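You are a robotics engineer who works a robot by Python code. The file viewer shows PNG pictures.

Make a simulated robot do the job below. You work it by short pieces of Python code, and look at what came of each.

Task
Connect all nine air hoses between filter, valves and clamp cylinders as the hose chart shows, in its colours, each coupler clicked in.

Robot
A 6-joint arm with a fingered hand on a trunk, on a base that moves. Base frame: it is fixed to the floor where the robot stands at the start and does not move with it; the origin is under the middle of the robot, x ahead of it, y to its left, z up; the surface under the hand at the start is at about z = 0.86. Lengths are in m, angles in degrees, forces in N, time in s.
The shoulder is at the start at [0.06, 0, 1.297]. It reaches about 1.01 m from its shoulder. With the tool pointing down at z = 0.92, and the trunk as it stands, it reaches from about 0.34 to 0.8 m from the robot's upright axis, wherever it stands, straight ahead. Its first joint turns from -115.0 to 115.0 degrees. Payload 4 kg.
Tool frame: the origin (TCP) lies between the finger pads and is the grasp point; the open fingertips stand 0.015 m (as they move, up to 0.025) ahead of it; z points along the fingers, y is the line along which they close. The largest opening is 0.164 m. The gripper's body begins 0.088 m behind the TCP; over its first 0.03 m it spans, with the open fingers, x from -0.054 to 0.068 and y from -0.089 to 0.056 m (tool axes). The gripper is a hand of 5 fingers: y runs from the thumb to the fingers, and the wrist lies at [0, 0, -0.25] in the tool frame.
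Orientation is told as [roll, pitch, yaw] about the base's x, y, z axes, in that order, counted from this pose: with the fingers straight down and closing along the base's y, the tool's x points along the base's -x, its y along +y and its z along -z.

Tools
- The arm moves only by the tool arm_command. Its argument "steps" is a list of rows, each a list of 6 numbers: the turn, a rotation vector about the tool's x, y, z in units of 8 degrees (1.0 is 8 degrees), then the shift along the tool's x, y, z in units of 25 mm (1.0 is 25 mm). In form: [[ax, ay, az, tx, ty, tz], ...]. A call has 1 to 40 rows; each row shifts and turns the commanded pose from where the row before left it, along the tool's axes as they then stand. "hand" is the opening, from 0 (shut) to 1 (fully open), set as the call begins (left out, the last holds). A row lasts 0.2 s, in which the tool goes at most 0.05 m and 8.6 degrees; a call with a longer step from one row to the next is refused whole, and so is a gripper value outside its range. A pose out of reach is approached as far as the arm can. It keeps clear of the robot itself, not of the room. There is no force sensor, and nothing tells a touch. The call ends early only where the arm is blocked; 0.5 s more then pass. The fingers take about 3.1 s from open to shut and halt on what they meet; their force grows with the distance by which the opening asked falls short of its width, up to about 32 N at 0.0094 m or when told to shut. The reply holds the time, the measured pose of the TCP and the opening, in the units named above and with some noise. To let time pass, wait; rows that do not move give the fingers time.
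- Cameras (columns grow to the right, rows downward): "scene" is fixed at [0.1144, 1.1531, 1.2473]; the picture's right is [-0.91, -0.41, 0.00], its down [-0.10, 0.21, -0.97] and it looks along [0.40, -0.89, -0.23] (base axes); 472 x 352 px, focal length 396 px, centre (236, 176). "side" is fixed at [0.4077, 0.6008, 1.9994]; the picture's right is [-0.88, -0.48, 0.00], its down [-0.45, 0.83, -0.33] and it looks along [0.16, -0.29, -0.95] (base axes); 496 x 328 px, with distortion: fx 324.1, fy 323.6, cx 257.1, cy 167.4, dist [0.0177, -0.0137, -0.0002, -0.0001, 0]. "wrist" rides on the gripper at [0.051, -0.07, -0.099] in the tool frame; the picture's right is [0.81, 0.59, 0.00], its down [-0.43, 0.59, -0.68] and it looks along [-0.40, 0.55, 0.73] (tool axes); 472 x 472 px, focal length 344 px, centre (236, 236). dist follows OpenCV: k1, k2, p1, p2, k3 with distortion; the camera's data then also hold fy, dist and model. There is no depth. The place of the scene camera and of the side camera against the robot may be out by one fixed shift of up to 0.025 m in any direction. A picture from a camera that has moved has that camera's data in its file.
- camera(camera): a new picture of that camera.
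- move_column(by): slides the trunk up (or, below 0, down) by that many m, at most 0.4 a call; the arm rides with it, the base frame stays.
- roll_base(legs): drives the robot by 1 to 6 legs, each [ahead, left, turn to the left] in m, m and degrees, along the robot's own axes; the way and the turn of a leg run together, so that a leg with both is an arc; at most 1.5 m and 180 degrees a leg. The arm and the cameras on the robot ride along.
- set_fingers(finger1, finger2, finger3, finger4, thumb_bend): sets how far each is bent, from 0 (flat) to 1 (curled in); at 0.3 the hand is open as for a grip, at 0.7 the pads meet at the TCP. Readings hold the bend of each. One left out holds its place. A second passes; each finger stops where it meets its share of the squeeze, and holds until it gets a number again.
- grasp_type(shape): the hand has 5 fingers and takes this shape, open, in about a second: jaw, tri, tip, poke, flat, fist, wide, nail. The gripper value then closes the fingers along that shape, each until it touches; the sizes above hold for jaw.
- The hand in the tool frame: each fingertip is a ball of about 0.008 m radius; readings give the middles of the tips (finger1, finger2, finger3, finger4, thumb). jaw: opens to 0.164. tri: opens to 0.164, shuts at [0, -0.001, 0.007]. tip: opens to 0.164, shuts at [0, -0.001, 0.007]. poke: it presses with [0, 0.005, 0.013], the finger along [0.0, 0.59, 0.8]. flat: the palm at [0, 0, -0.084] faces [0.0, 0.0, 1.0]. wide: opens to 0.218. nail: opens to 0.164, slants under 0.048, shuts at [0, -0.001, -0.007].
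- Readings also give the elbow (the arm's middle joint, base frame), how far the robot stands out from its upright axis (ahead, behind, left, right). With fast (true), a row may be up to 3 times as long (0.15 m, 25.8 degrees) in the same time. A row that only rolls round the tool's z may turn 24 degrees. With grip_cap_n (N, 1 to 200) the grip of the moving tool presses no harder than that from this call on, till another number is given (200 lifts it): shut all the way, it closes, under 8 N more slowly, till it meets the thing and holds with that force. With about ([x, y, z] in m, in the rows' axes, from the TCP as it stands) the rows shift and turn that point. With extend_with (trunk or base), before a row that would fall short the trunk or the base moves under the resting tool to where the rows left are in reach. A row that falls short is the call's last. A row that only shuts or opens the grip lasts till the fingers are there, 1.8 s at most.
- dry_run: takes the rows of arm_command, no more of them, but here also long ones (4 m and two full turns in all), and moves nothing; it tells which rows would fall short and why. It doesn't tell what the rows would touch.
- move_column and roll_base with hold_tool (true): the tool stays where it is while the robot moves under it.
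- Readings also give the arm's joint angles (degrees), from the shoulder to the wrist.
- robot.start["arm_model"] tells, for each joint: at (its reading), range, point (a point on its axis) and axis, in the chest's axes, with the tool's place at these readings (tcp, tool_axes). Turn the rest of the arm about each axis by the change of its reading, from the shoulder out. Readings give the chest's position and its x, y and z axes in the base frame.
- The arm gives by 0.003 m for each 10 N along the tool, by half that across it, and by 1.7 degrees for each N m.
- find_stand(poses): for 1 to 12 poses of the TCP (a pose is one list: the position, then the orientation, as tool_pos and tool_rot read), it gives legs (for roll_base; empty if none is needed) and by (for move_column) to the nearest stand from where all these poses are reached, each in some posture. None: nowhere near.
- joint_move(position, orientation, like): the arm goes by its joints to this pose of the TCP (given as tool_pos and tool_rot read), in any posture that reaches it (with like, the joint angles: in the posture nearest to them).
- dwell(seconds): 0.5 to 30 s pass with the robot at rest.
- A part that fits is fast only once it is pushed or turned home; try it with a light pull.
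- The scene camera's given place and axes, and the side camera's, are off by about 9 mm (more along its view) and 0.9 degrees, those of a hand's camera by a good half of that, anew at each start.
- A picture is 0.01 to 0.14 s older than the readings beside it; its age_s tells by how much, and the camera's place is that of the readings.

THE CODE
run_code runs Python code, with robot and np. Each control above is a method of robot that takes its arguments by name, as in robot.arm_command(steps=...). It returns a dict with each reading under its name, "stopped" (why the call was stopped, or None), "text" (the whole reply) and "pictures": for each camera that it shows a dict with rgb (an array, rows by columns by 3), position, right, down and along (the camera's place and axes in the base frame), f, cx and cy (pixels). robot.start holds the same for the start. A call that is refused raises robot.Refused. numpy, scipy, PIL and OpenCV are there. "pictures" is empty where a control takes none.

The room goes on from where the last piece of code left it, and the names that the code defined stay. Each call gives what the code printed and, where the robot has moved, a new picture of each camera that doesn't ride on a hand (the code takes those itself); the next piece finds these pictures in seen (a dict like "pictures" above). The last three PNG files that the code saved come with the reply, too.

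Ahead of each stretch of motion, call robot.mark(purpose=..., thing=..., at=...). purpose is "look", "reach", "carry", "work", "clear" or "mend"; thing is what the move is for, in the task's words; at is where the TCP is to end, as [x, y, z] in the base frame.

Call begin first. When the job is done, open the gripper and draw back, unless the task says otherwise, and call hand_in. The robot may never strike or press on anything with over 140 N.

Request:
begin()

```text
The code runs in /workdir/runs/start0.
clock: 0.0
tool_pos: [0.5138, 0.081, 1.2543]
tool_rot: [0.0, 0.2, 0.0]
gripper_width: 0.1639
shape: jaw
bend: [0.3, 0.3, 0.3, 0.3, 0.3]
fingertips: [[0.0851, -0.0281, 0.0073], [0.0529, 0.0731, 0.0073], [-0.0531, 0.0727, 0.0065], [-0.0849, -0.0283, 0.0069], [-0.0001, -0.0893, 0.007]]
joint angles: [-10.0, 6.2, 0.0, 109.2, 0.0, 64.6, -80.0]
elbow: [0.1366, 0.0122, 1.6445]
trunk travel left (down, up): [-0.825, 0.165]
robot x, y, heading: [-0.0002, 0.0016, -0.1]
stands out: [0.61, 0.308, 0.308, 0.308]
chest position: [0.0016, 0.0005, 1.2973]
chest axes: [[1.0, 0.0, -0.001], [0.0, 1.0, -0.0011], [0.001, 0.0011, 1.0]]
at 0 s; pictures: scene, side
```

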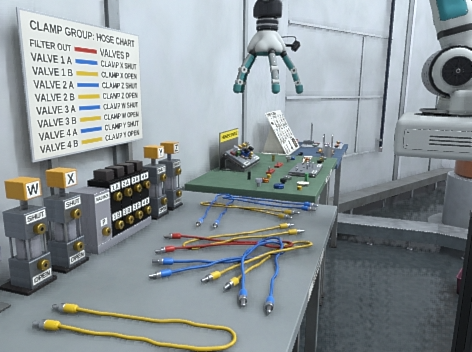

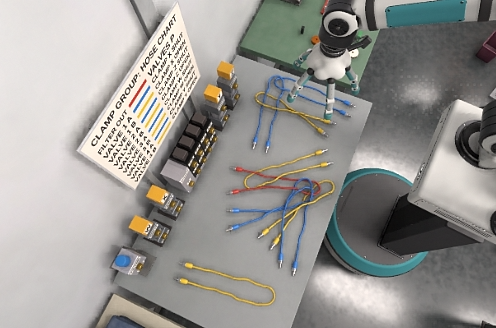

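```python
from PIL import Image
import cv2, os, json
print(robot.start.keys())
print(robot.start['arm_model'])
for k,p in robot.start['pictures'].items():
    print(k,{a:b for a,b in p.items() if a!='rgb'})
def save(name,rgb,s=2,crop=None):
    im=rgb
    if crop is not None:
        x0,y0,x1,y1=crop; im=im[y0:y1,x0:x1]
    im=cv2.resize(np.ascontiguousarray(im),None,fx=s,fy=s,interpolation=cv2.INTER_CUBIC)
    Image.fromarray(im).save(name)
save('scene.png',robot.start['pictures']['scene']['rgb'],3)
save('side.png',robot.start['pictures']['side']['rgb'],3)
r=robot.camera(camera='wrist')
print(r['text'])
p=r['pictures']['wrist']
print({a:b for a,b in p.items() if a!='rgb'})
save('w.png',p['rgb'],2)
```

```text
dict_keys(['stopped', 'text', 'clock', 'tool_pos', 'tool_rot', 'gripper_width', 'shape', 'bend', 'fingertips', 'joint angles', 'elbow', 'trunk travel left (down, up)', 'robot x, y, heading', 'stands out', 'chest position', 'chest axes', 'pictures', 'arm_model'])
{'at': [-10.02, 6.23, 0.0, 109.2, 0.01, 64.57, -80.0], 'range': [[-112.0, 112.0], [-18.0, 155.0], [0.0, 0.0], [2.0, 147.0], [-164.0, 164.0], [-81.0, 81.0], [-172.0, 172.0]], 'point': [[0.0588, -0.0013, -0.0996], [0.0587, -0.0014, 0.0004], [0.0699, 0.0005, 0.1056], [0.1342, 0.0116, 0.3469], [0.2657, 0.0349, 0.3267], [0.5103, 0.0782, 0.209], [0.5104, 0.0783, 0.139]], 'axis': [[0.001, 0.0011, -1.0], [-0.1739, 0.9848, 0.0009], [0.0, 0.0, 0.0], [-0.1739, 0.9848, 0.0009], [0.8898, 0.1576, -0.4284], [-0.1739, 0.9848, 0.001], [0.001, 0.0012, -1.0]], 'slides': [False, False, False, False, False, False, False], 'tcp': [0.5106, 0.0785, -0.041], 'tool_axes': [[-1.0, -0.0003, -0.001], [-0.0003, 1.0, 0.0012], [0.001, 0.0012, -1.0]]}
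scene {'position': array([0.1144, 1.1531, 1.2473]), 'right': array([-0.91  , -0.4147,  0.    ]), 'down': array([-0.0952,  0.209 , -0.9733]), 'along': array([ 0.4036, -0.8856, -0.2296]), 'f': 396.1, 'cx': 236.0, 'cy': 176.0, 'age_s': 0.1}
wrist {'position': array([0.461 , 0.0123, 1.3532]), 'right': array([-8.087e-01,  5.882e-01,  3.000e-04]), 'down': array([0.4334, 0.5955, 0.6765]), 'along': array([ 0.3977,  0.5472, -0.7364]), 'f': 344.5, 'cx': 236.0, 'cy': 236.0, 'age_s': 0.047}
side {'position': array([0.4077, 0.6008, 1.9994]), 'right': array([-0.8786, -0.4775,  0.    ]), 'down': array([-0.4516,  0.8309, -0.325 ]), 'along': array([ 0.1552, -0.2855, -0.9457]), 'f': 324.1, 'cx': 257.1, 'cy': 167.4, 'fy': 323.6, 'dist': array([ 0.0177, -0.0137, -0.0002, -0.0001,  0.    ]), 'model': 'radial', 'age_s': 0.116}
taken
{'position': array([0.461 , 0.0123, 1.3532]), 'right': array([-8.087e-01,  5.882e-01,  3.000e-04]), 'down': array([0.4334, 0.5955, 0.6765]), 'along': array([ 0.3977,  0.5472, -0.7364]), 'f': 344.5, 'cx': 236.0, 'cy': 236.0, 'age_s': 0.047}
at 0 s; pictures: scene.png, side.png, w.png
```

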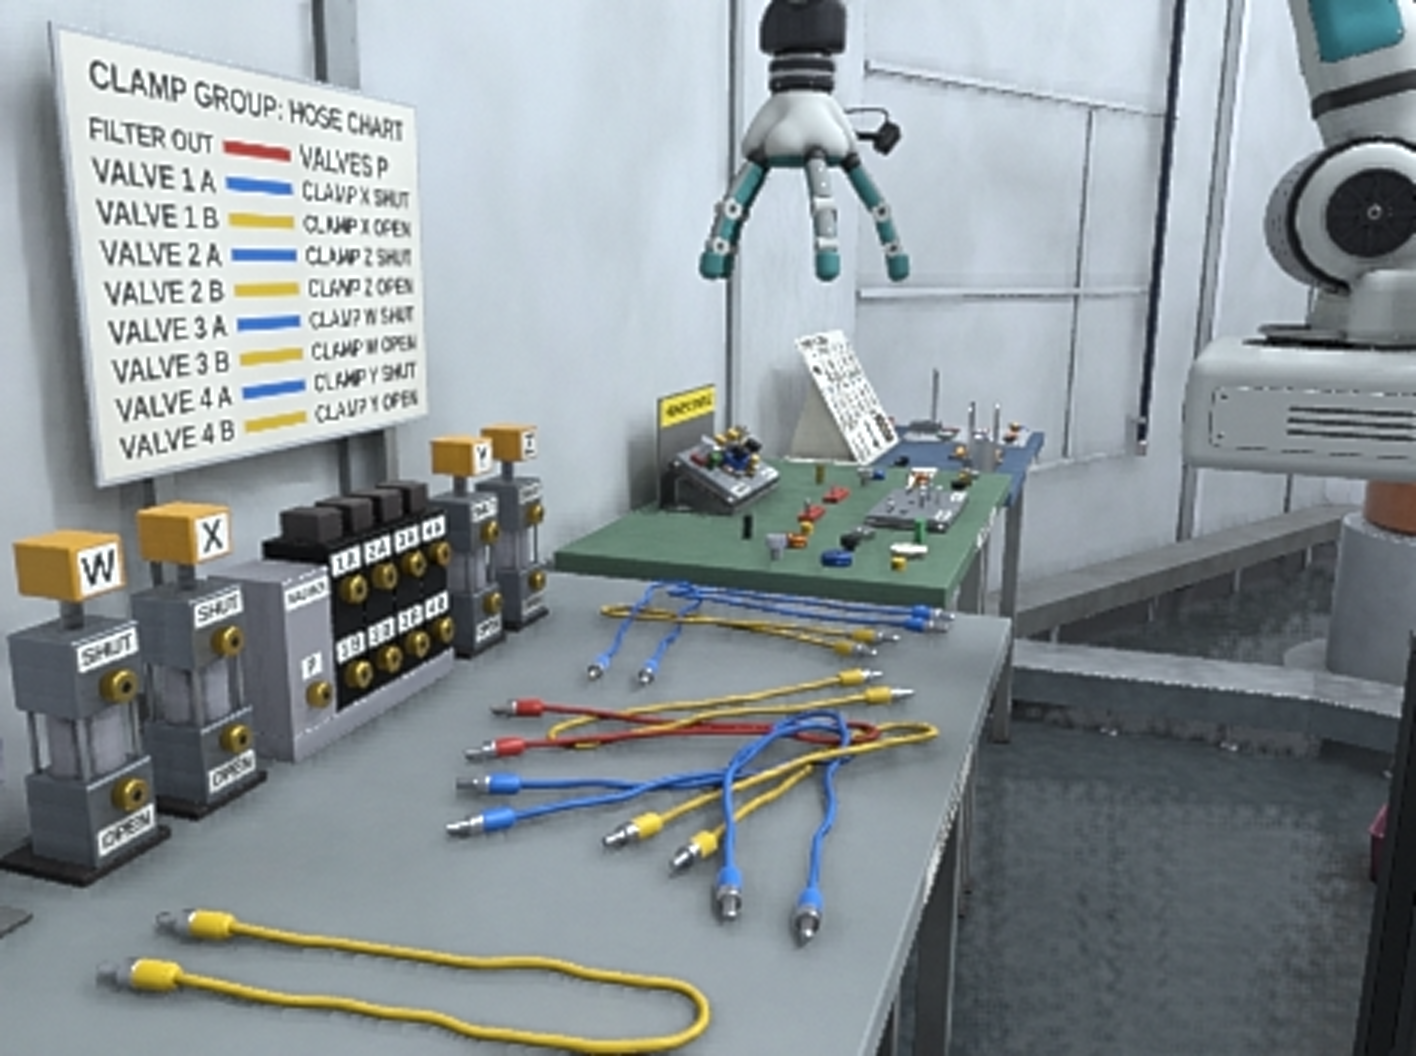

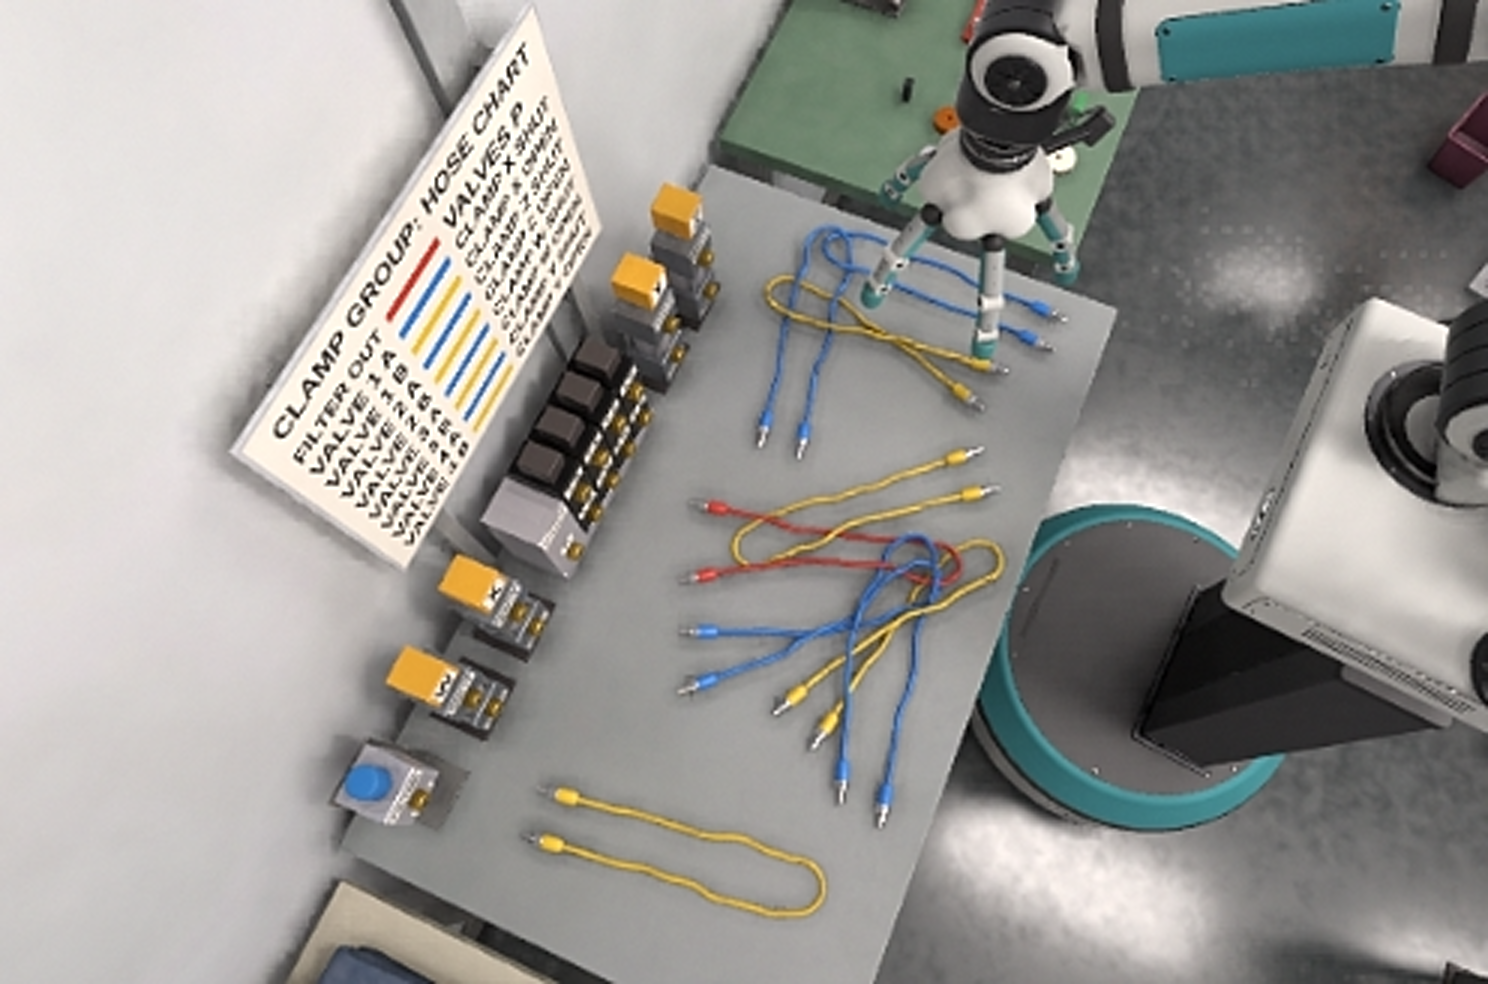

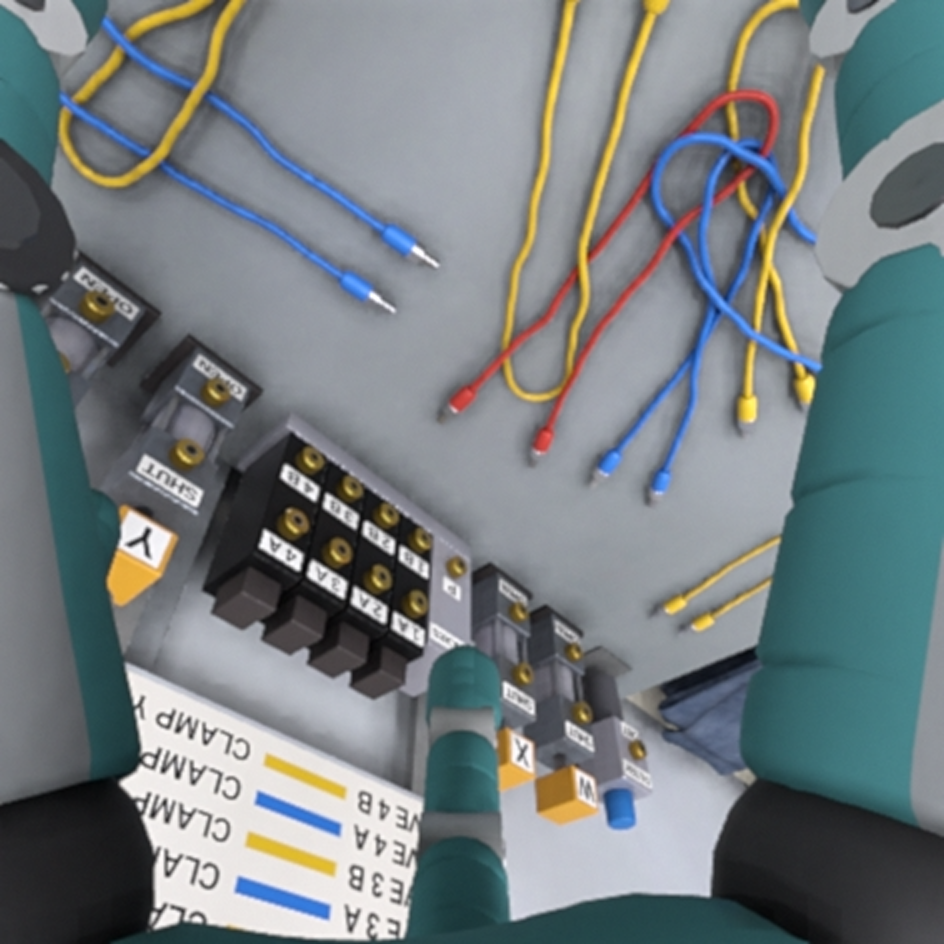

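```python
from scipy.spatial.transform import Rotation as Rot
from scipy.optimize import least_squares
def grab(cam,n=1):
    ims=[];ps=[]
    for i in range(n):
        r=robot.camera(camera=cam); p=r['pictures'][cam]; ims.append(p['rgb'].astype(np.float32)); ps.append(p)
    q=dict(ps[-1]); q['rgb']=np.clip(np.mean(ims,0)+.5,0,255).astype(np.uint8)
    for k in ['position','right','down','along']:
        q[k]=np.mean([p[k] for p in ps],0)
    return q
S0={c:grab(c,8) for c in ['scene','side','wrist']}
r=robot.camera(camera='wrist'); print(r.keys())
def saveg(name,rgb,s,crop,step=10):
    x0,y0,x1,y1=crop
    im=cv2.resize(np.ascontiguousarray(rgb[y0:y1,x0:x1]),None,fx=s,fy=s,interpolation=cv2.INTER_CUBIC)
    im=cv2.copyMakeBorder(im,18,0,30,0,cv2.BORDER_CONSTANT,value=(255,255,255))
    for x in range((x0+step-1)//step*step,x1,step):
        X=int(round((x-x0+0.5)*s-0.5))+30
        cv2.line(im,(X,12),(X,22),(255,0,0),1); cv2.putText(im,str(x),(X-12,10),cv2.FONT_HERSHEY_SIMPLEX,0.35,(0,0,0),1)
    for y in range((y0+step-1)//step*step,y1,step):
        Y=int(round((y-y0+0.5)*s-0.5))+18
        cv2.line(im,(24,Y),(34,Y),(255,0,0),1); cv2.putText(im,str(y),(0,Y+4),cv2.FONT_HERSHEY_SIMPLEX,0.35,(0,0,0),1)
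    Image.fromarray(im).save(name)
save('a.png',S0['scene']['rgb'],7,(10,0,160,170))
save('b.png',S0['scene']['rgb'],7,(0,130,200,310))
save('c.png',S0['wrist']['rgb'],4,(0,110,350,430))
```

```text
dict_keys(['stopped', 'text', 'taken', 'pictures'])
at 0 s; pictures: a.png, b.png, c.png
```

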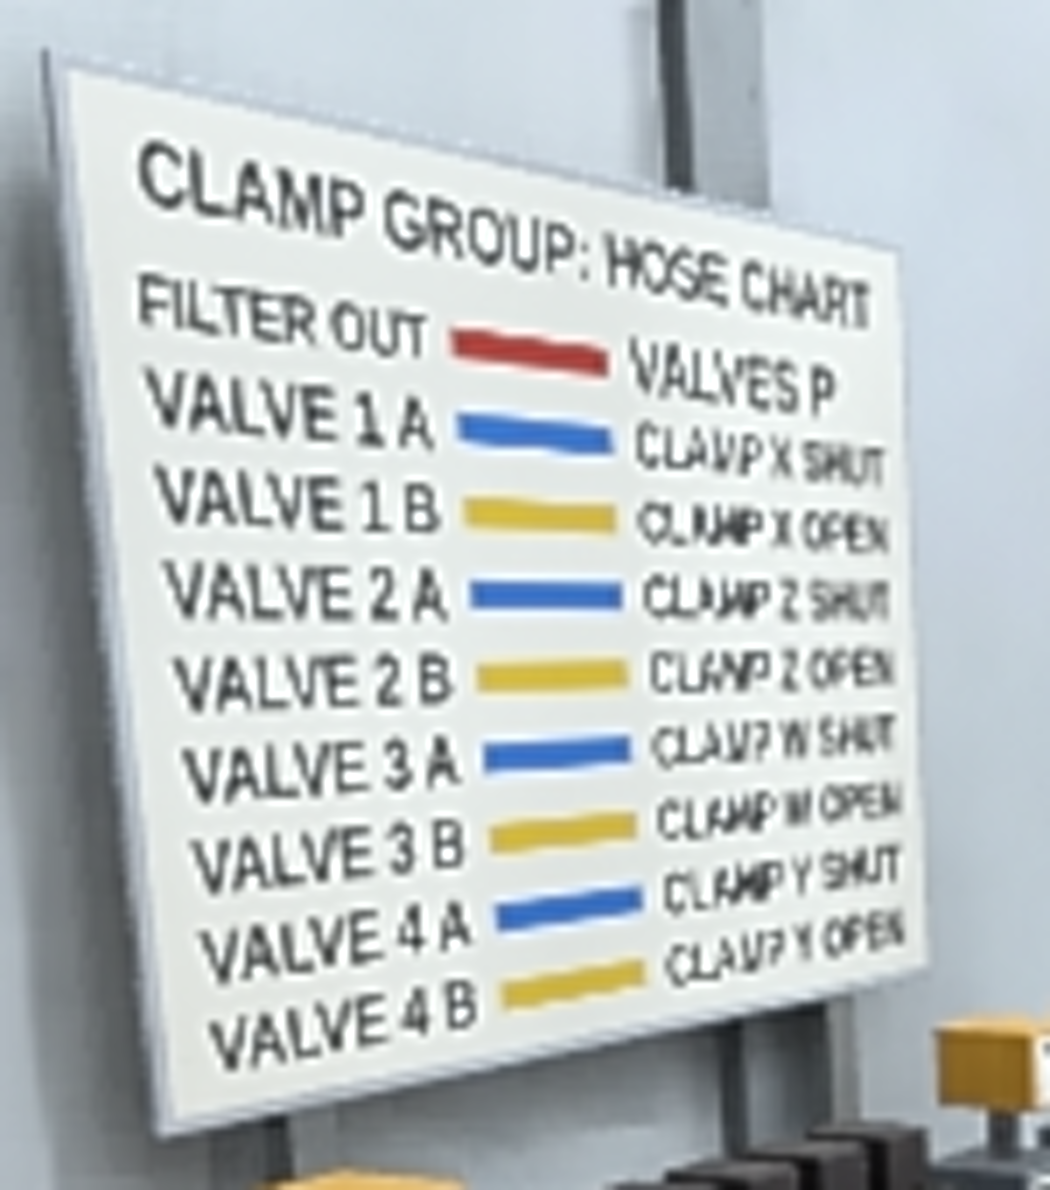

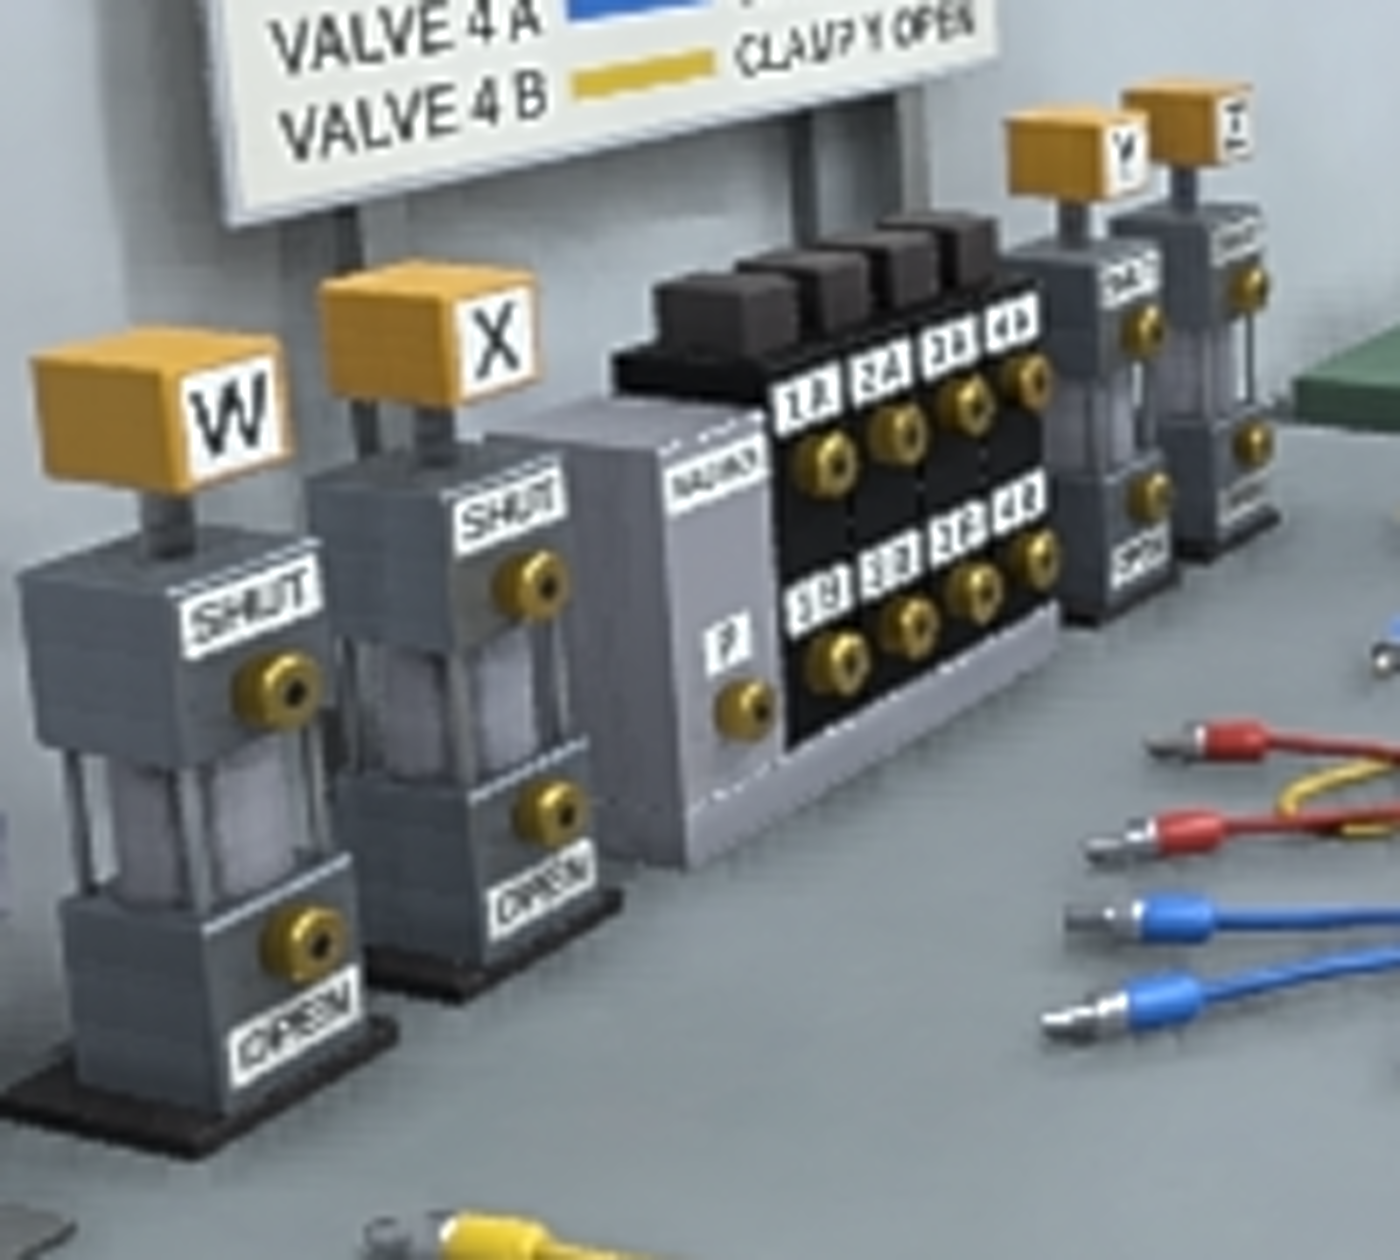

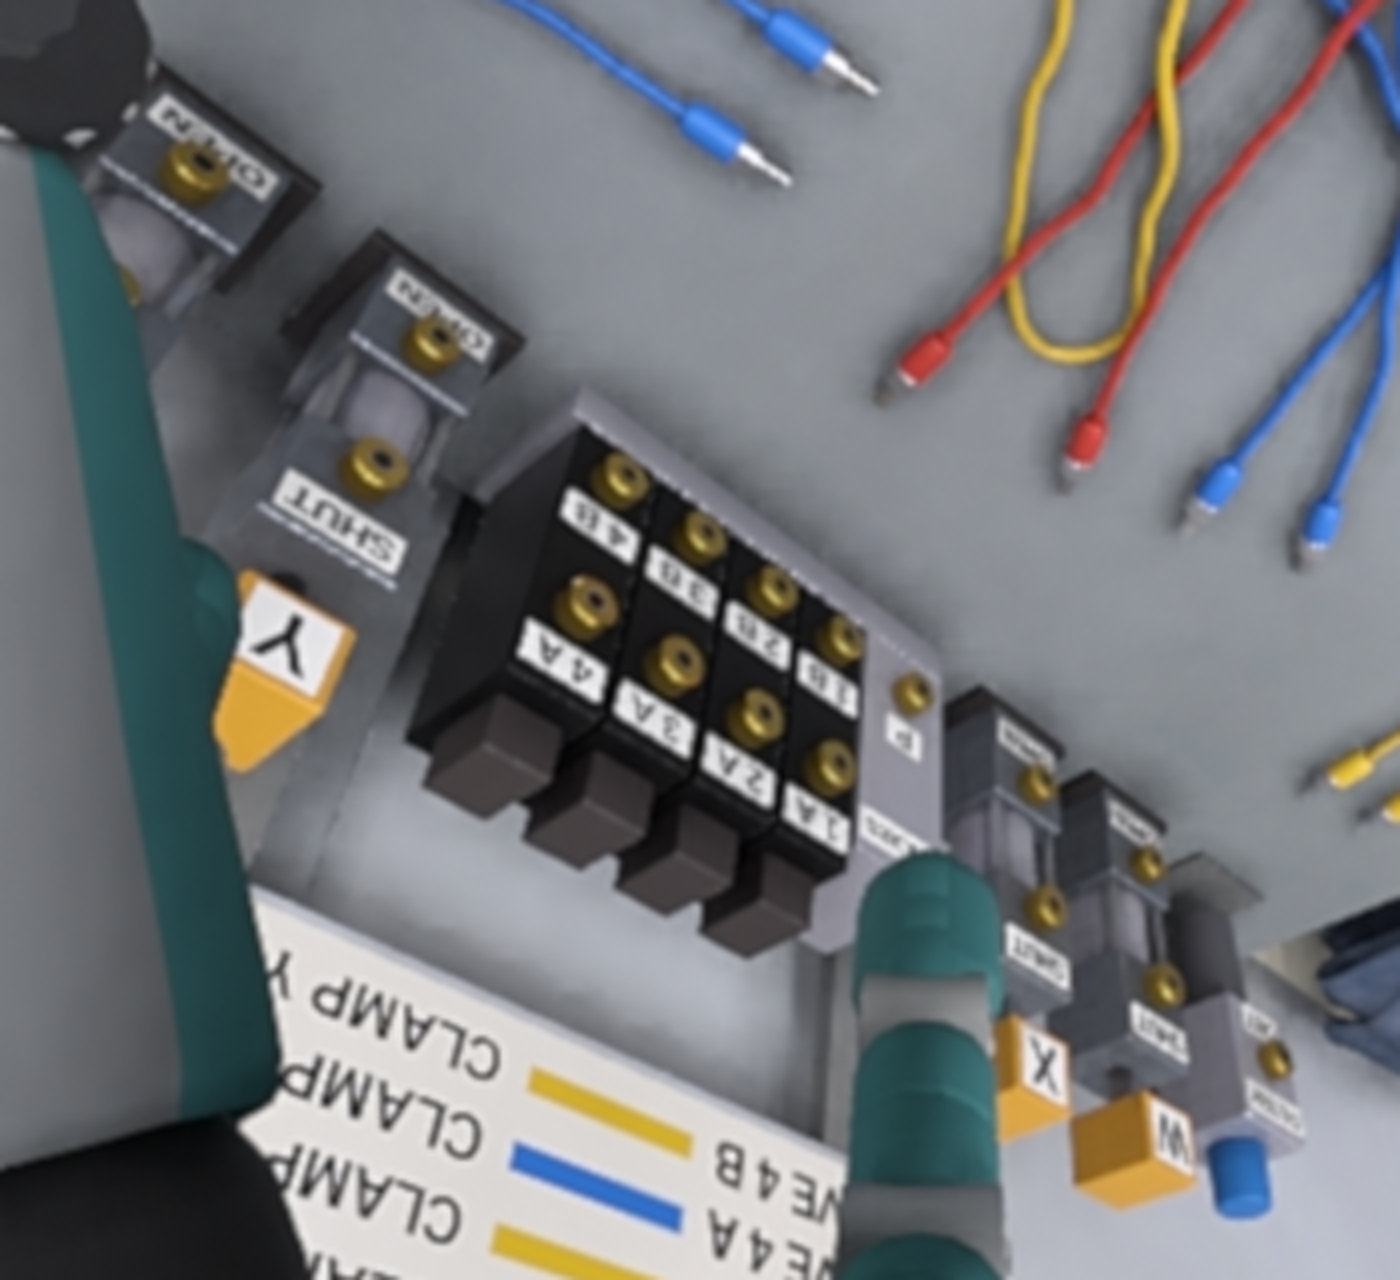

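```python
save('a.png',S0['side']['rgb'],7,(105,55,255,285))
save('b.png',S0['side']['rgb'],8,(220,140,345,285))
save('c.png',S0['side']['rgb'],8,(240,65,370,160))
```

```text
at 0 s; pictures: a.png, b.png, c.png
```

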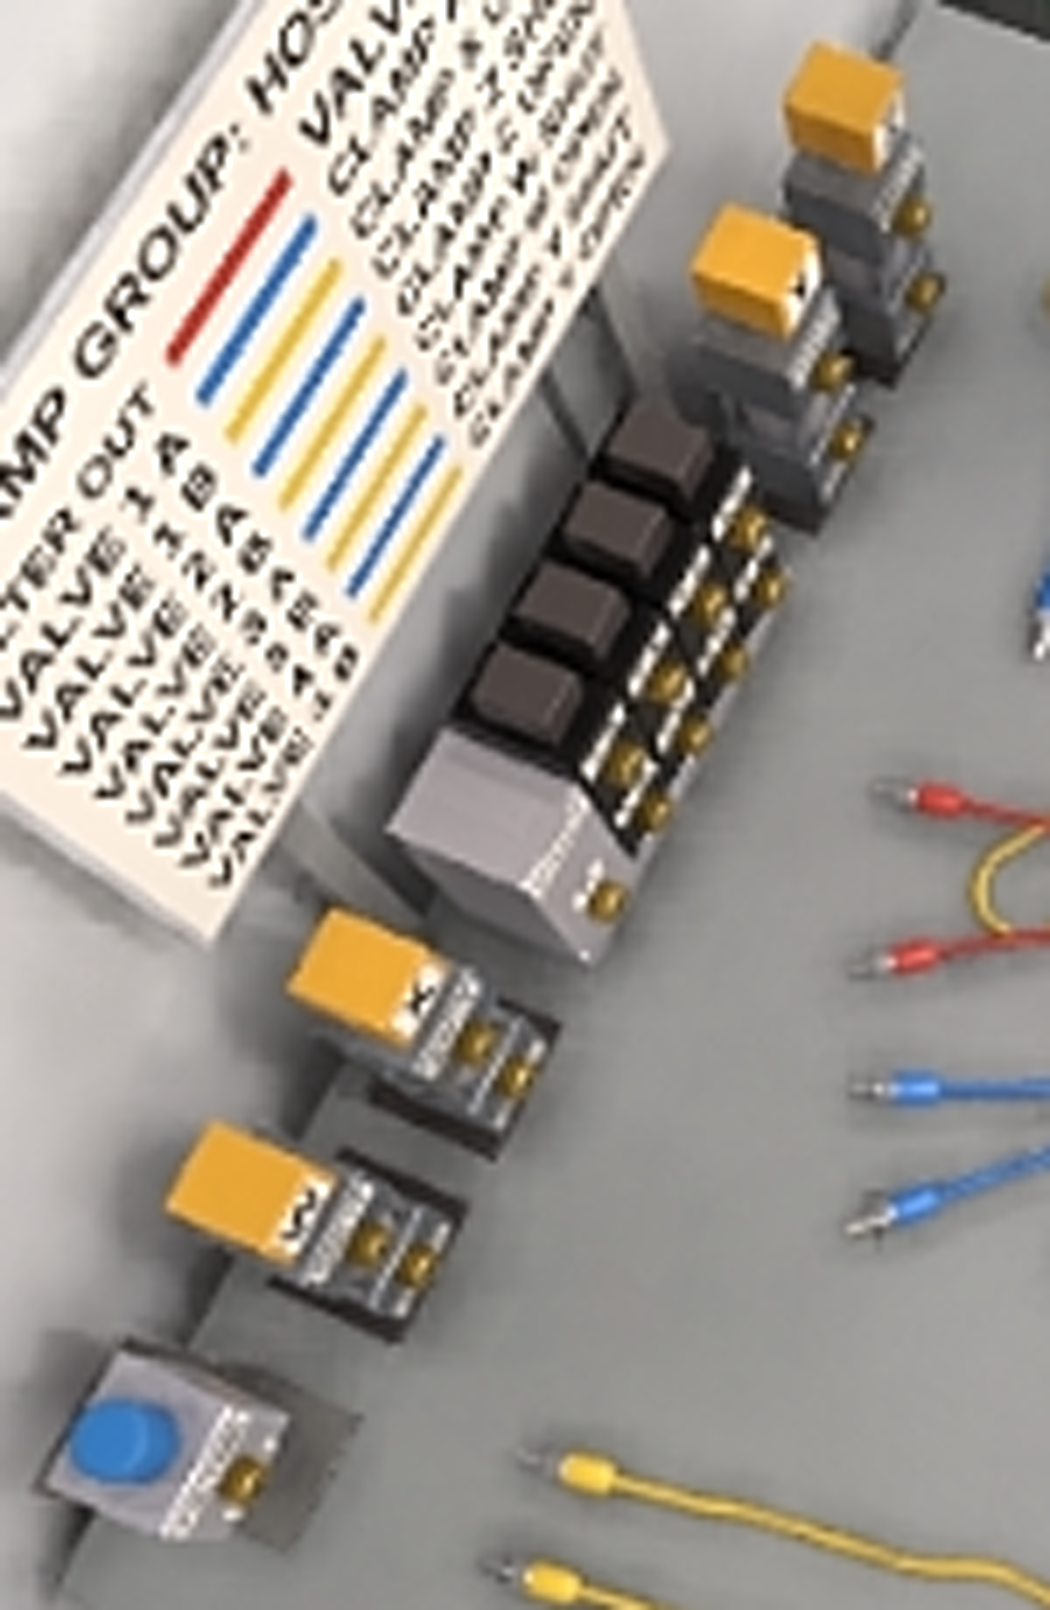

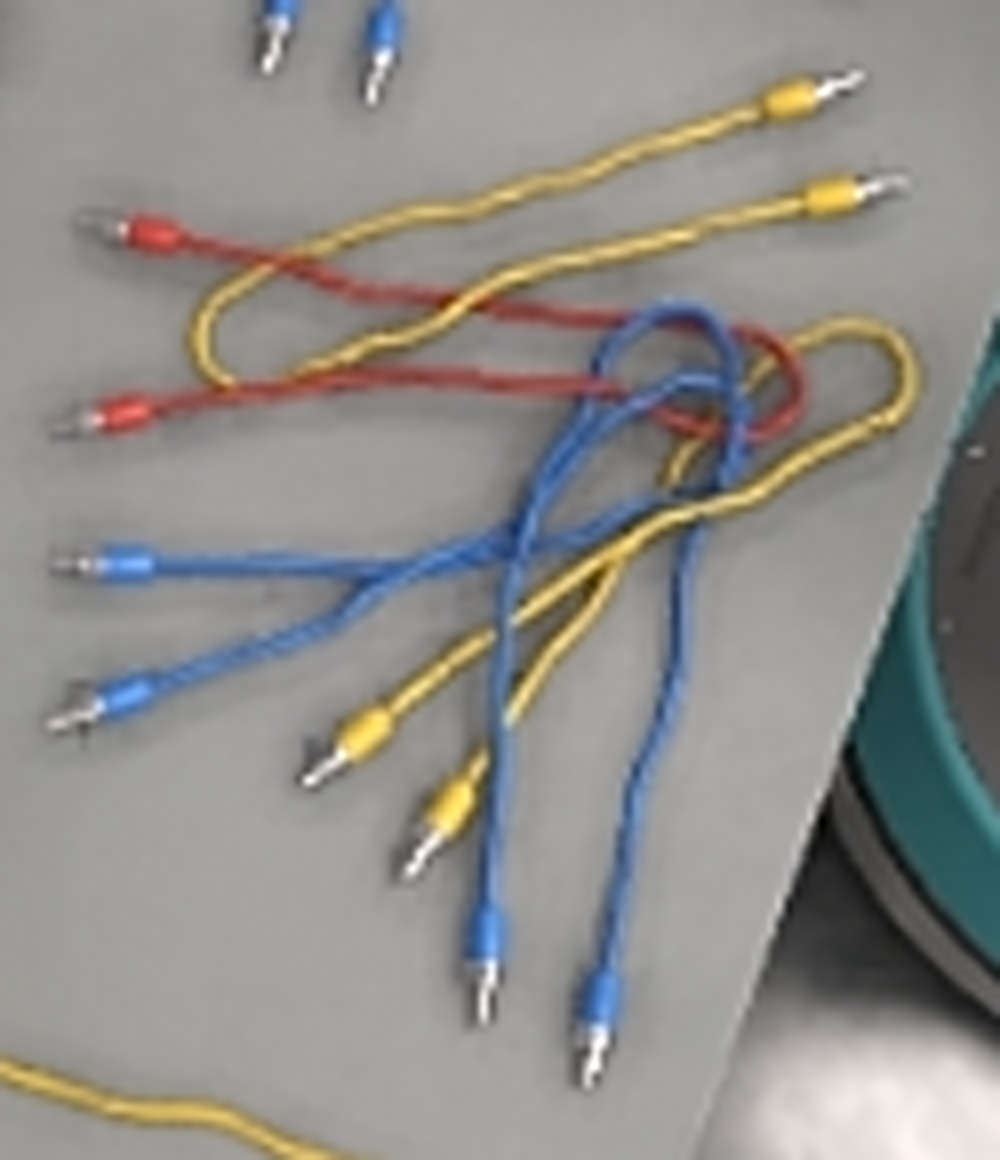

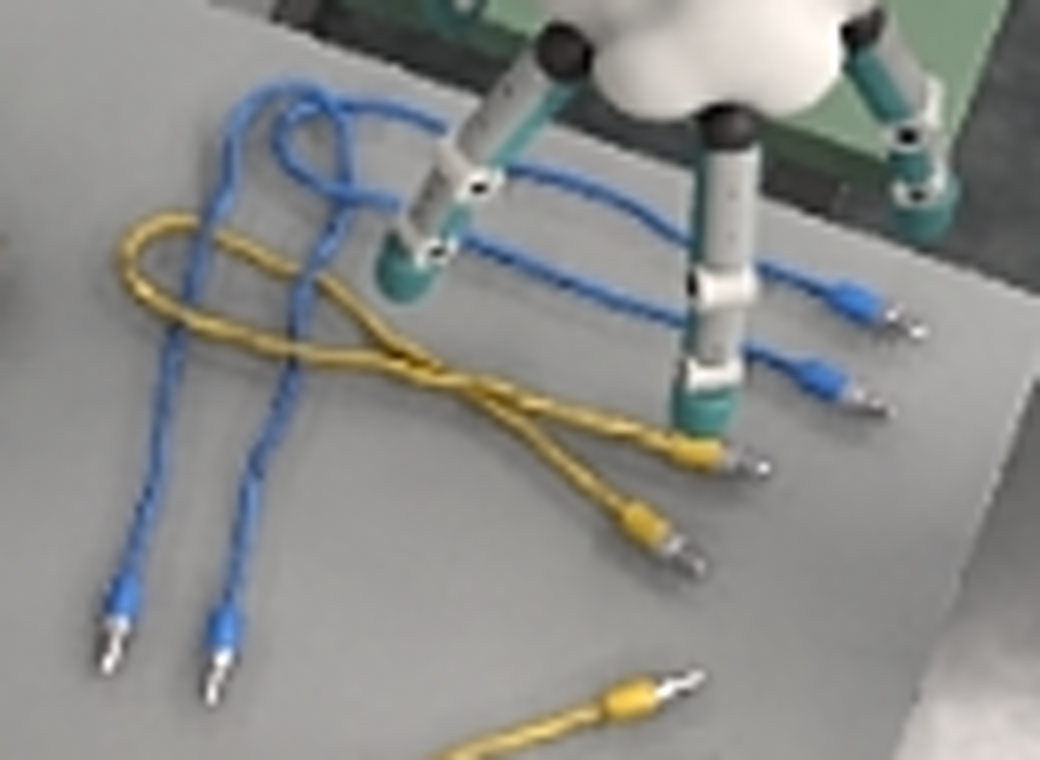

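```python
def px(X,Y,x0,y0,s): return np.array([x0+(X+0.5)/s, y0+(Y+0.5)/s])   # continuous coords (pixel centre at +0.5)
def camR(p):
    R=np.stack([p['right'],p['down'],p['along']],1); U,_,V=np.linalg.svd(R); return U@V
def proj(c,P):
    P=np.atleast_2d(P); q=(P-c['t'])@c['R']; x=q[:,0]/q[:,2]; y=q[:,1]/q[:,2]
    if c.get('dist') is not None:
        k1,k2,p1,p2,k3=c['dist']; r2=x*x+y*y; d=1+k1*r2+k2*r2*r2
        x,y=x*d+2*p1*x*y+p2*(r2+2*x*x), y*d+p1*(r2+2*y*y)+2*p2*x*y
    return np.stack([c['f']*x+c['cx'],c['fy']*y+c['cy']],1)
def ray(c,uv):
    x=(uv[0]-c['cx'])/c['f']; y=(uv[1]-c['cy'])/c['fy']
    if c.get('dist') is not None:
        k1,k2,p1,p2,k3=c['dist']; x0,y0=x,y
        for i in range(6):
            r2=x*x+y*y; d=1+k1*r2+k2*r2*r2
            x=(x0-(2*p1*x*y+p2*(r2+2*x*x)))/d; y=(y0-(p1*(r2+2*y*y)+2*p2*x*y))/d
    v=c['R']@np.array([x,y,1.]); return v/np.linalg.norm(v)
def mkcam(p): return dict(t=np.array(p['position'],float),R=camR(p),f=p['f'],fy=p.get('fy',p['f']),cx=p['cx'],cy=p['cy'],dist=p.get('dist'))
def onz(c,uv,z):
    v=ray(c,uv); return c['t']+v*(z-c['t'][2])/v[2]
def tri(obs):
    A=np.zeros((3,3));b=np.zeros(3)
    for c,uv in obs:
        v=ray(c,uv); M=np.eye(3)-np.outer(v,v); A+=M; b+=M@c['t']
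    return np.linalg.solve(A,b)
C0={k:mkcam(S0[k]) for k in S0}
F={'scene':{},'side':{},'wrist':{}}
for n,(X,Y) in dict(WS=(295,691),WO=(320,945),XS=(546,586),XO=(566,813),P=(762,712),A1=(840,465),A2=(910,436),A3=(979,407),A4=(1042,381),B1=(851,663),B2=(921,627),B3=(987,593),B4=(1048,561),YS=(1154,328),YO=(1160,494),ZS=(1257,286),ZO=(1261,443),
    R1=(1234,741),R2=(1188,833),Ba1=(1177,917),Ba2=(1165,1001)).items(): F['scene'][n]=px(X,Y,0,130,7)
for n,(X,Y) in dict(Ya1=(211,924),Ya2=(155,975),Yb1=(645,826),Yb2=(703,845),Bb1=(730,882),Bb2=(808,902),Yc1=(852,680),Yc2=(877,696),Yd1=(863,636),Yd2=(845,648)).items(): F['scene'][n]=px(X,Y,0,0,3)
for n,(X,Y) in dict(ZO=(203,164),YO=(438,337),YS=(380,459),B4=(627,474),B3=(707,532),B2=(779,586),B1=(848,636),P=(918,690),A4=(594,598),A3=(682,659),A2=(763,713),A1=(837,764),XO=(1041,781),XS=(1052,905),WO=(1152,862),WS=(1170,985),F=(1280,1058),
    R1=(925,358),R2=(1086,441),Ba1=(1218,485),Ba2=(1322,522),Ya1=(1348,770),Bc1=(712,130),Bc2=(797,38)).items(): F['wrist'][n]=px(X,Y,0,110,4)
for n,(X,Y) in dict(Yb1=(747,408),Yb2=(805,390),Ya2=(703,621)).items(): F['wrist'][n]=px(X,Y,0,0,2)
for n,(X,Y) in dict(ZS=(922,219),ZO=(934,294),YS=(840,375),YO=(856,443),A4=(756,532),B4=(776,591),A3=(717,607),B3=(738,664),A2=(675,684),B2=(700,739),A1=(633,769),B1=(661,816),P=(613,905),XS=(483,1046),XO=(524,1079),WS=(378,1247),WO=(424,1269),F=(252,1485),Ya1=(587,1473),Ya2=(552,1583)).items(): F['side'][n]=px(X,Y,105,55,7)
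for n,(X,Y) in dict(R1=(154,235),R2=(125,415),Ba1=(127,566),Ba2=(126,697),Yb1=(365,734),Yb2=(452,809),Bb1=(487,934),Bb2=(599,1000),Yc1=(791,100),Yc2=(832,196)).items(): F['side'][n]=px(X,Y,220,140,8)
for n,(X,Y) in dict(Bc1=(122,596),Bc2=(224,627),Yd1=(698,453),Yd2=(646,524),Bd1=(857,302),Bd2=(824,380)).items(): F['side'][n]=px(X,Y,240,65,8)
names=[n for n in sorted(set().union(*[F[k].keys() for k in F])) if sum(n in F[k] for k in F)>=2]
P0={n:tri([(C0[k],F[k][n]) for k in F if n in F[k]]) for n in names}
ports=['F','WS','WO','XS','XO','P','A1','A2','A3','A4','B1','B2','B3','B4','YS','YO','ZS','ZO']
def adj(c,d):
    c=dict(c); c['t']=c['t']+d[:3]; c['R']=Rot.from_rotvec(d[3:6]).as_matrix()@c['R']; return c
def res(x):
    cs={k:adj(C0[k],x[6*i:6*i+6]) for i,k in enumerate(F)}
    P={n:x[19+3*i:22+3*i] for i,n in enumerate(names)}
    r=[]
    for k in F:
        for n in F[k]:
            if n in P: r+=list((proj(cs[k],P[n])[0]-F[k][n])/0.4)
    for i,k in enumerate(F):
        r+=list(x[6*i:6*i+3]/(0.003 if k=='wrist' else 0.012))+list(x[6*i+3:6*i+6]/np.radians(0.3 if k=='wrist' else 0.6))
    for n in names:
        if n not in ports: r.append((P[n][2]-x[18])/0.001)
    for a in [['A1','A2','A3','A4'],['B1','B2','B3','B4'],['WS','XS','YS','ZS'],['WO','XO','YO','ZO']]:
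        m=np.mean([P[n][2] for n in a]); r+=[(P[n][2]-m)/0.0005 for n in a]
    return np.array(r)
x0=np.concatenate([np.zeros(18),[0.867]]+[P0[n] for n in names])
sol=least_squares(res,x0); x=sol.x
print(np.sqrt(np.mean(sol.fun**2)), x[:18].reshape(3,6).round(4), x[18])
C={k:adj(C0[k],x[6*i:6*i+6]) for i,k in enumerate(F)}
P1={n:x[19+3*i:22+3*i] for i,n in enumerate(names)}
for n in ports+[n for n in names if n not in ports]: print(n,P1[n].round(4))
# fingertip check
def rpy2R(rpy): return Rot.from_euler('xyz',rpy,degrees=True).as_matrix()@np.diag([-1.,1,-1])
Rt=rpy2R(robot.start['tool_rot']); tips=np.array(robot.start['tool_pos'])+np.array(robot.start['fingertips'])@Rt.T
print(proj(C['scene'],tips)*3, (proj(C['side'],tips)-[240,65])*8)
for uv in [(1115,310),(710,167),(340,850),(875,984),(620,984)]: print(onz(C['side'],px(*uv,0,0,3),x[18]-0.008))
```

```text
0.5066469954022845 [[ 0.0063 -0.0043  0.0008 -0.0157  0.0029 -0.0008]
 [ 0.001  -0.0024  0.0124  0.0075 -0.0193  0.0056]
 [-0.0005  0.0004 -0.0008 -0.0089  0.003  -0.    ]] 0.8572428361912258
F [0.7569 0.7481 0.9764]
WS [0.7665 0.6373 0.9766]
WO [0.7674 0.6372 0.9002]
XS [0.7762 0.5365 0.9764]
XO [0.777  0.5356 0.9002]
P [0.7861 0.437  0.8996]
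A1 [0.7903 0.3849 0.9758]
A2 [0.7946 0.3392 0.9757]
A3 [0.7984 0.2934 0.9758]
A4 [0.8023 0.2474 0.9756]
B1 [0.79   0.385  0.8997]
B2 [0.7947 0.3393 0.8996]
B3 [0.7986 0.2938 0.8995]
B4 [0.8031 0.2478 0.8995]
YS [0.8117 0.1512 0.9765]
YO [0.812  0.1513 0.9004]
ZS [0.8214 0.0519 0.9766]
ZO [0.8214 0.0509 0.9002]
Ba1 [0.6106 0.4403 0.8575]
Ba2 [0.5809 0.4916 0.8572]
Bb1 [0.3939 0.5047 0.8579]
Bb2 [0.3399 0.506  0.8578]
Bc1 [0.6825 0.1622 0.8571]
Bc2 [0.6317 0.1532 0.8572]
R1 [0.6796 0.2982 0.8576]
R2 [0.6469 0.3801 0.8575]
Ya1 [0.6566 0.6826 0.8572]
Ya2 [0.6434 0.7343 0.8569]
Yb1 [0.4803 0.456  0.857 ]
Yb2 [0.4316 0.4658 0.8576]
Yc1 [0.4429 0.0945 0.8564]
Yc2 [0.4067 0.1296 0.8569]
Yd1 [ 0.4721 -0.0395  0.8572]
Yd2 [0.4776 0.0074 0.857 ]
[[895.43234513 266.59973196]
 [826.7612416  266.16190522]
 [714.47290458 264.58326863]
 [726.98874393 265.18437411]
 [829.17411545 265.91557242]] [[911.24598298 192.26562706]
 [696.73831675 387.77249449]
 [409.46405183 253.88394166]
 [459.26039421  -5.82510743]
 [755.32815181 -40.62004708]]
[ 0.34896988 -0.20266339  0.84924284]
[ 0.94674137 -0.14785218  0.84924284]
[0.8511362  0.85483119 0.84924284]
[0.26054962 0.68473419 0.84924284]
[0.50095486 0.81787726 0.84924284]
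at 0 s; pictures: none, as the robot has not moved
```

```python
save('a.png',S0['scene']['rgb'],12,(225,0,310,100))
save('b.png',S0['side']['rgb'],10,(280,0,380,125))
save('c.png',S0['scene']['rgb'],9,(0,280,120,352))
```

```text
at 0 s; pictures: a.png, b.png, c.png
```

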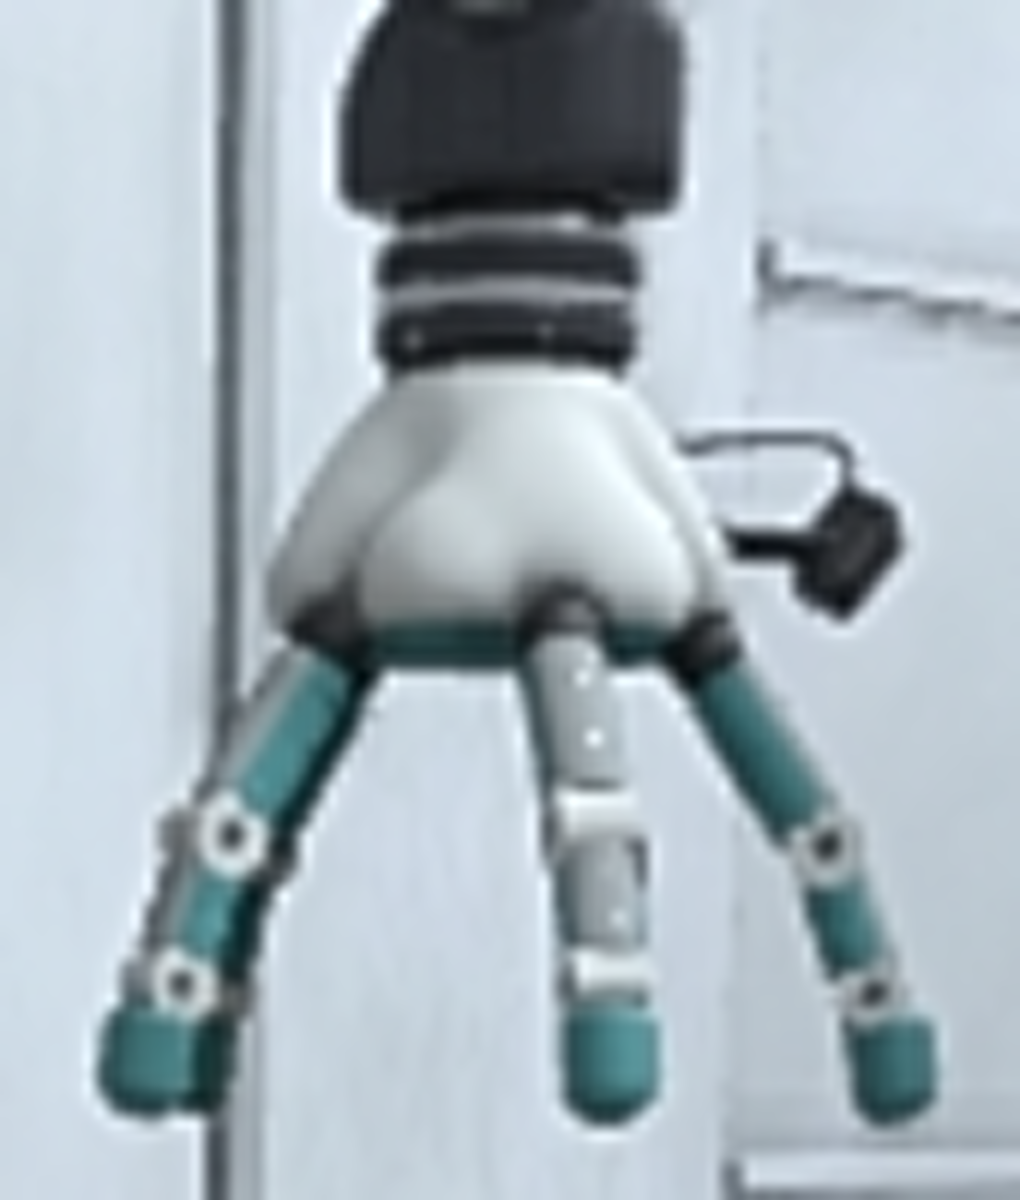

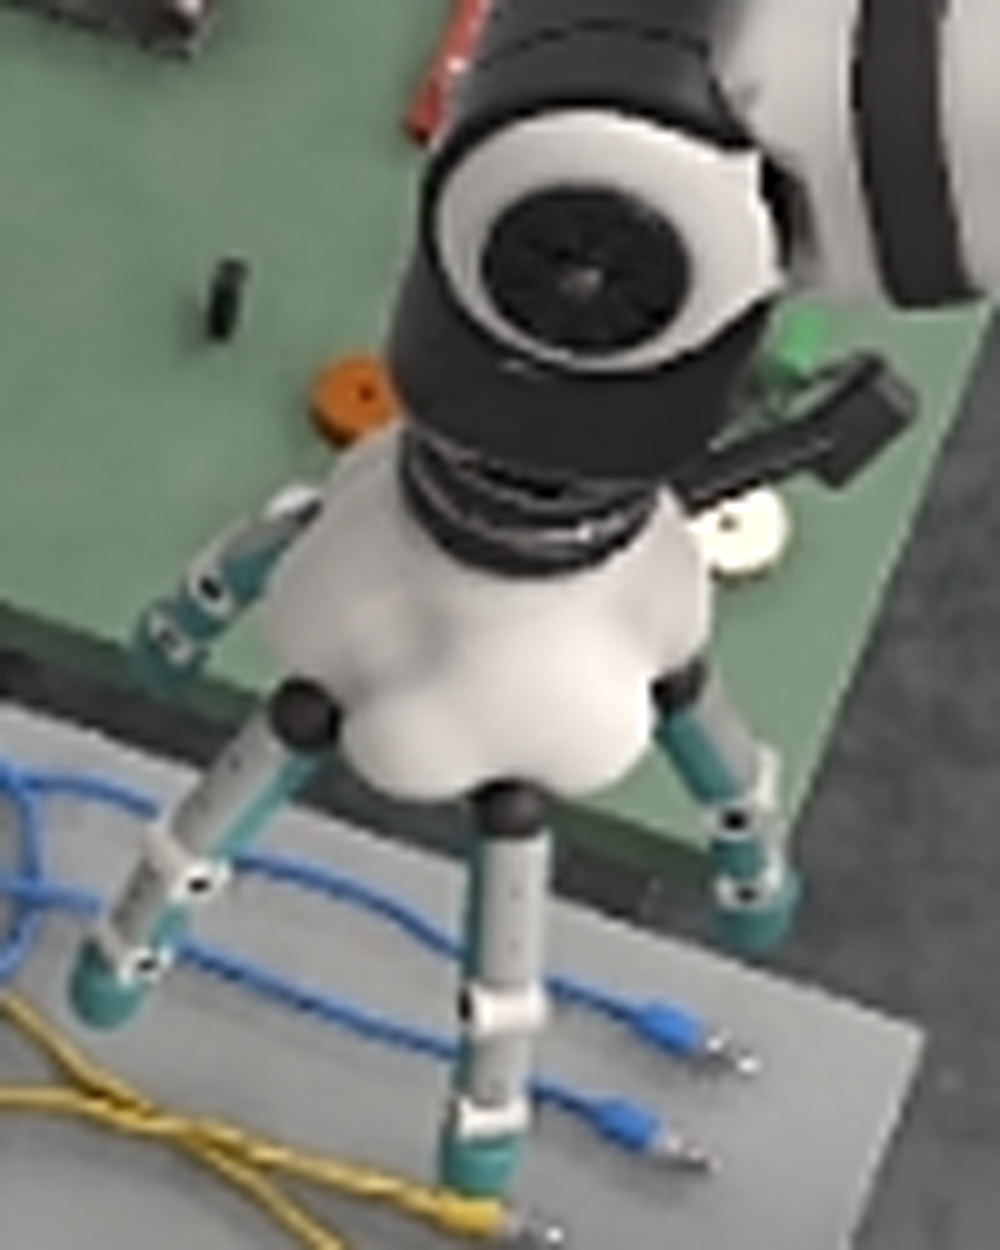

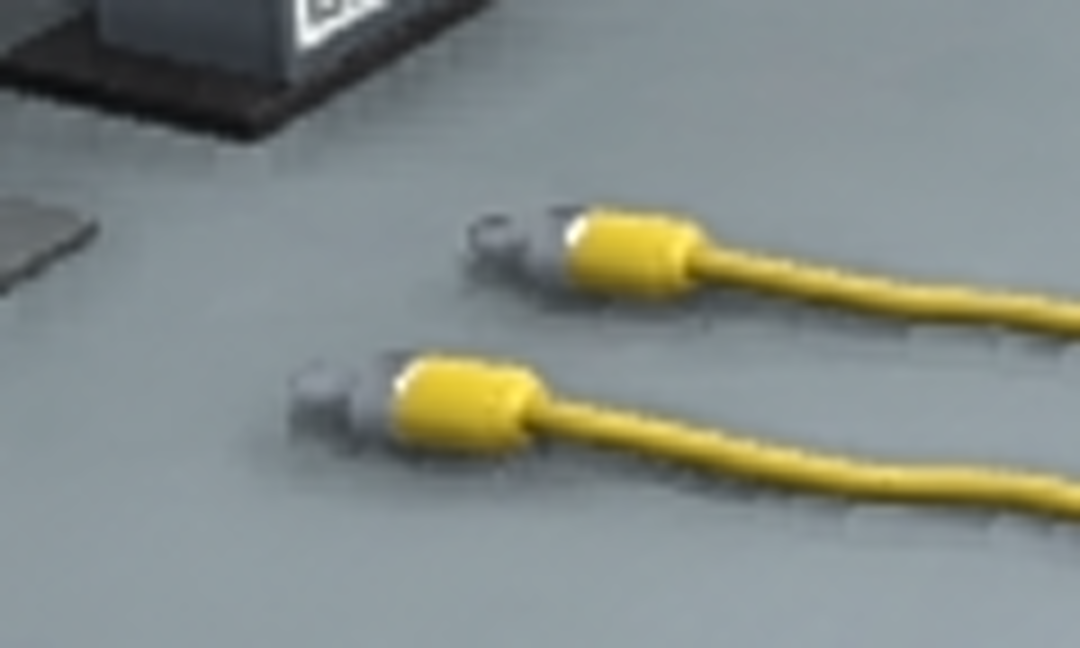

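```python
robot.mark(purpose='reach',thing='yellow hose coupler',at=[0.478,0.007,0.87])
r=robot.set_fingers(finger1=0.62,finger4=0.62,finger2=0.85,finger3=0.93,thumb_bend=1.0)
print(r['text'])
a=grab('scene',6); w=grab('wrist',2); b=grab('side',4)
save('a.png',a['rgb'],12,(225,0,310,100)); save('w.png',w['rgb'],2); save('b.png',b['rgb'],10,(280,0,380,125))
```

```text
clock: 2.0
tool_pos: [0.5119, 0.0797, 1.2555]
tool_rot: [0.0, 0.2, 0.0]
gripper_width: 0.0482
shape: fingers
bend: [0.62, 0.77, 0.77, 0.62, 1.0]
fingertips: [[0.0229, -0.0082, 0.0072], [0.0046, -0.0031, -0.0079], [-0.0049, -0.0032, -0.0075], [-0.0231, -0.0076, 0.0076], [-0.0002, 0.0281, -0.0396]]
joint angles: [-9.9, 6.0, 0.0, 109.3, 0.0, 64.8, -80.1]
elbow: [0.1361, 0.0122, 1.6437]
trunk travel left (down, up): [-0.825, 0.165]
robot x, y, heading: [-0.0002, 0.0016, -0.1]
stands out: [0.578, 0.308, 0.308, 0.308]
chest position: [0.0015, 0.0005, 1.2973]
chest axes: [[1.0, 0.0, -0.0009], [0.0, 1.0, -0.0011], [0.0009, 0.0011, 1.0]]
at 2 s; pictures: scene, side, a.png, w.png, b.png
```

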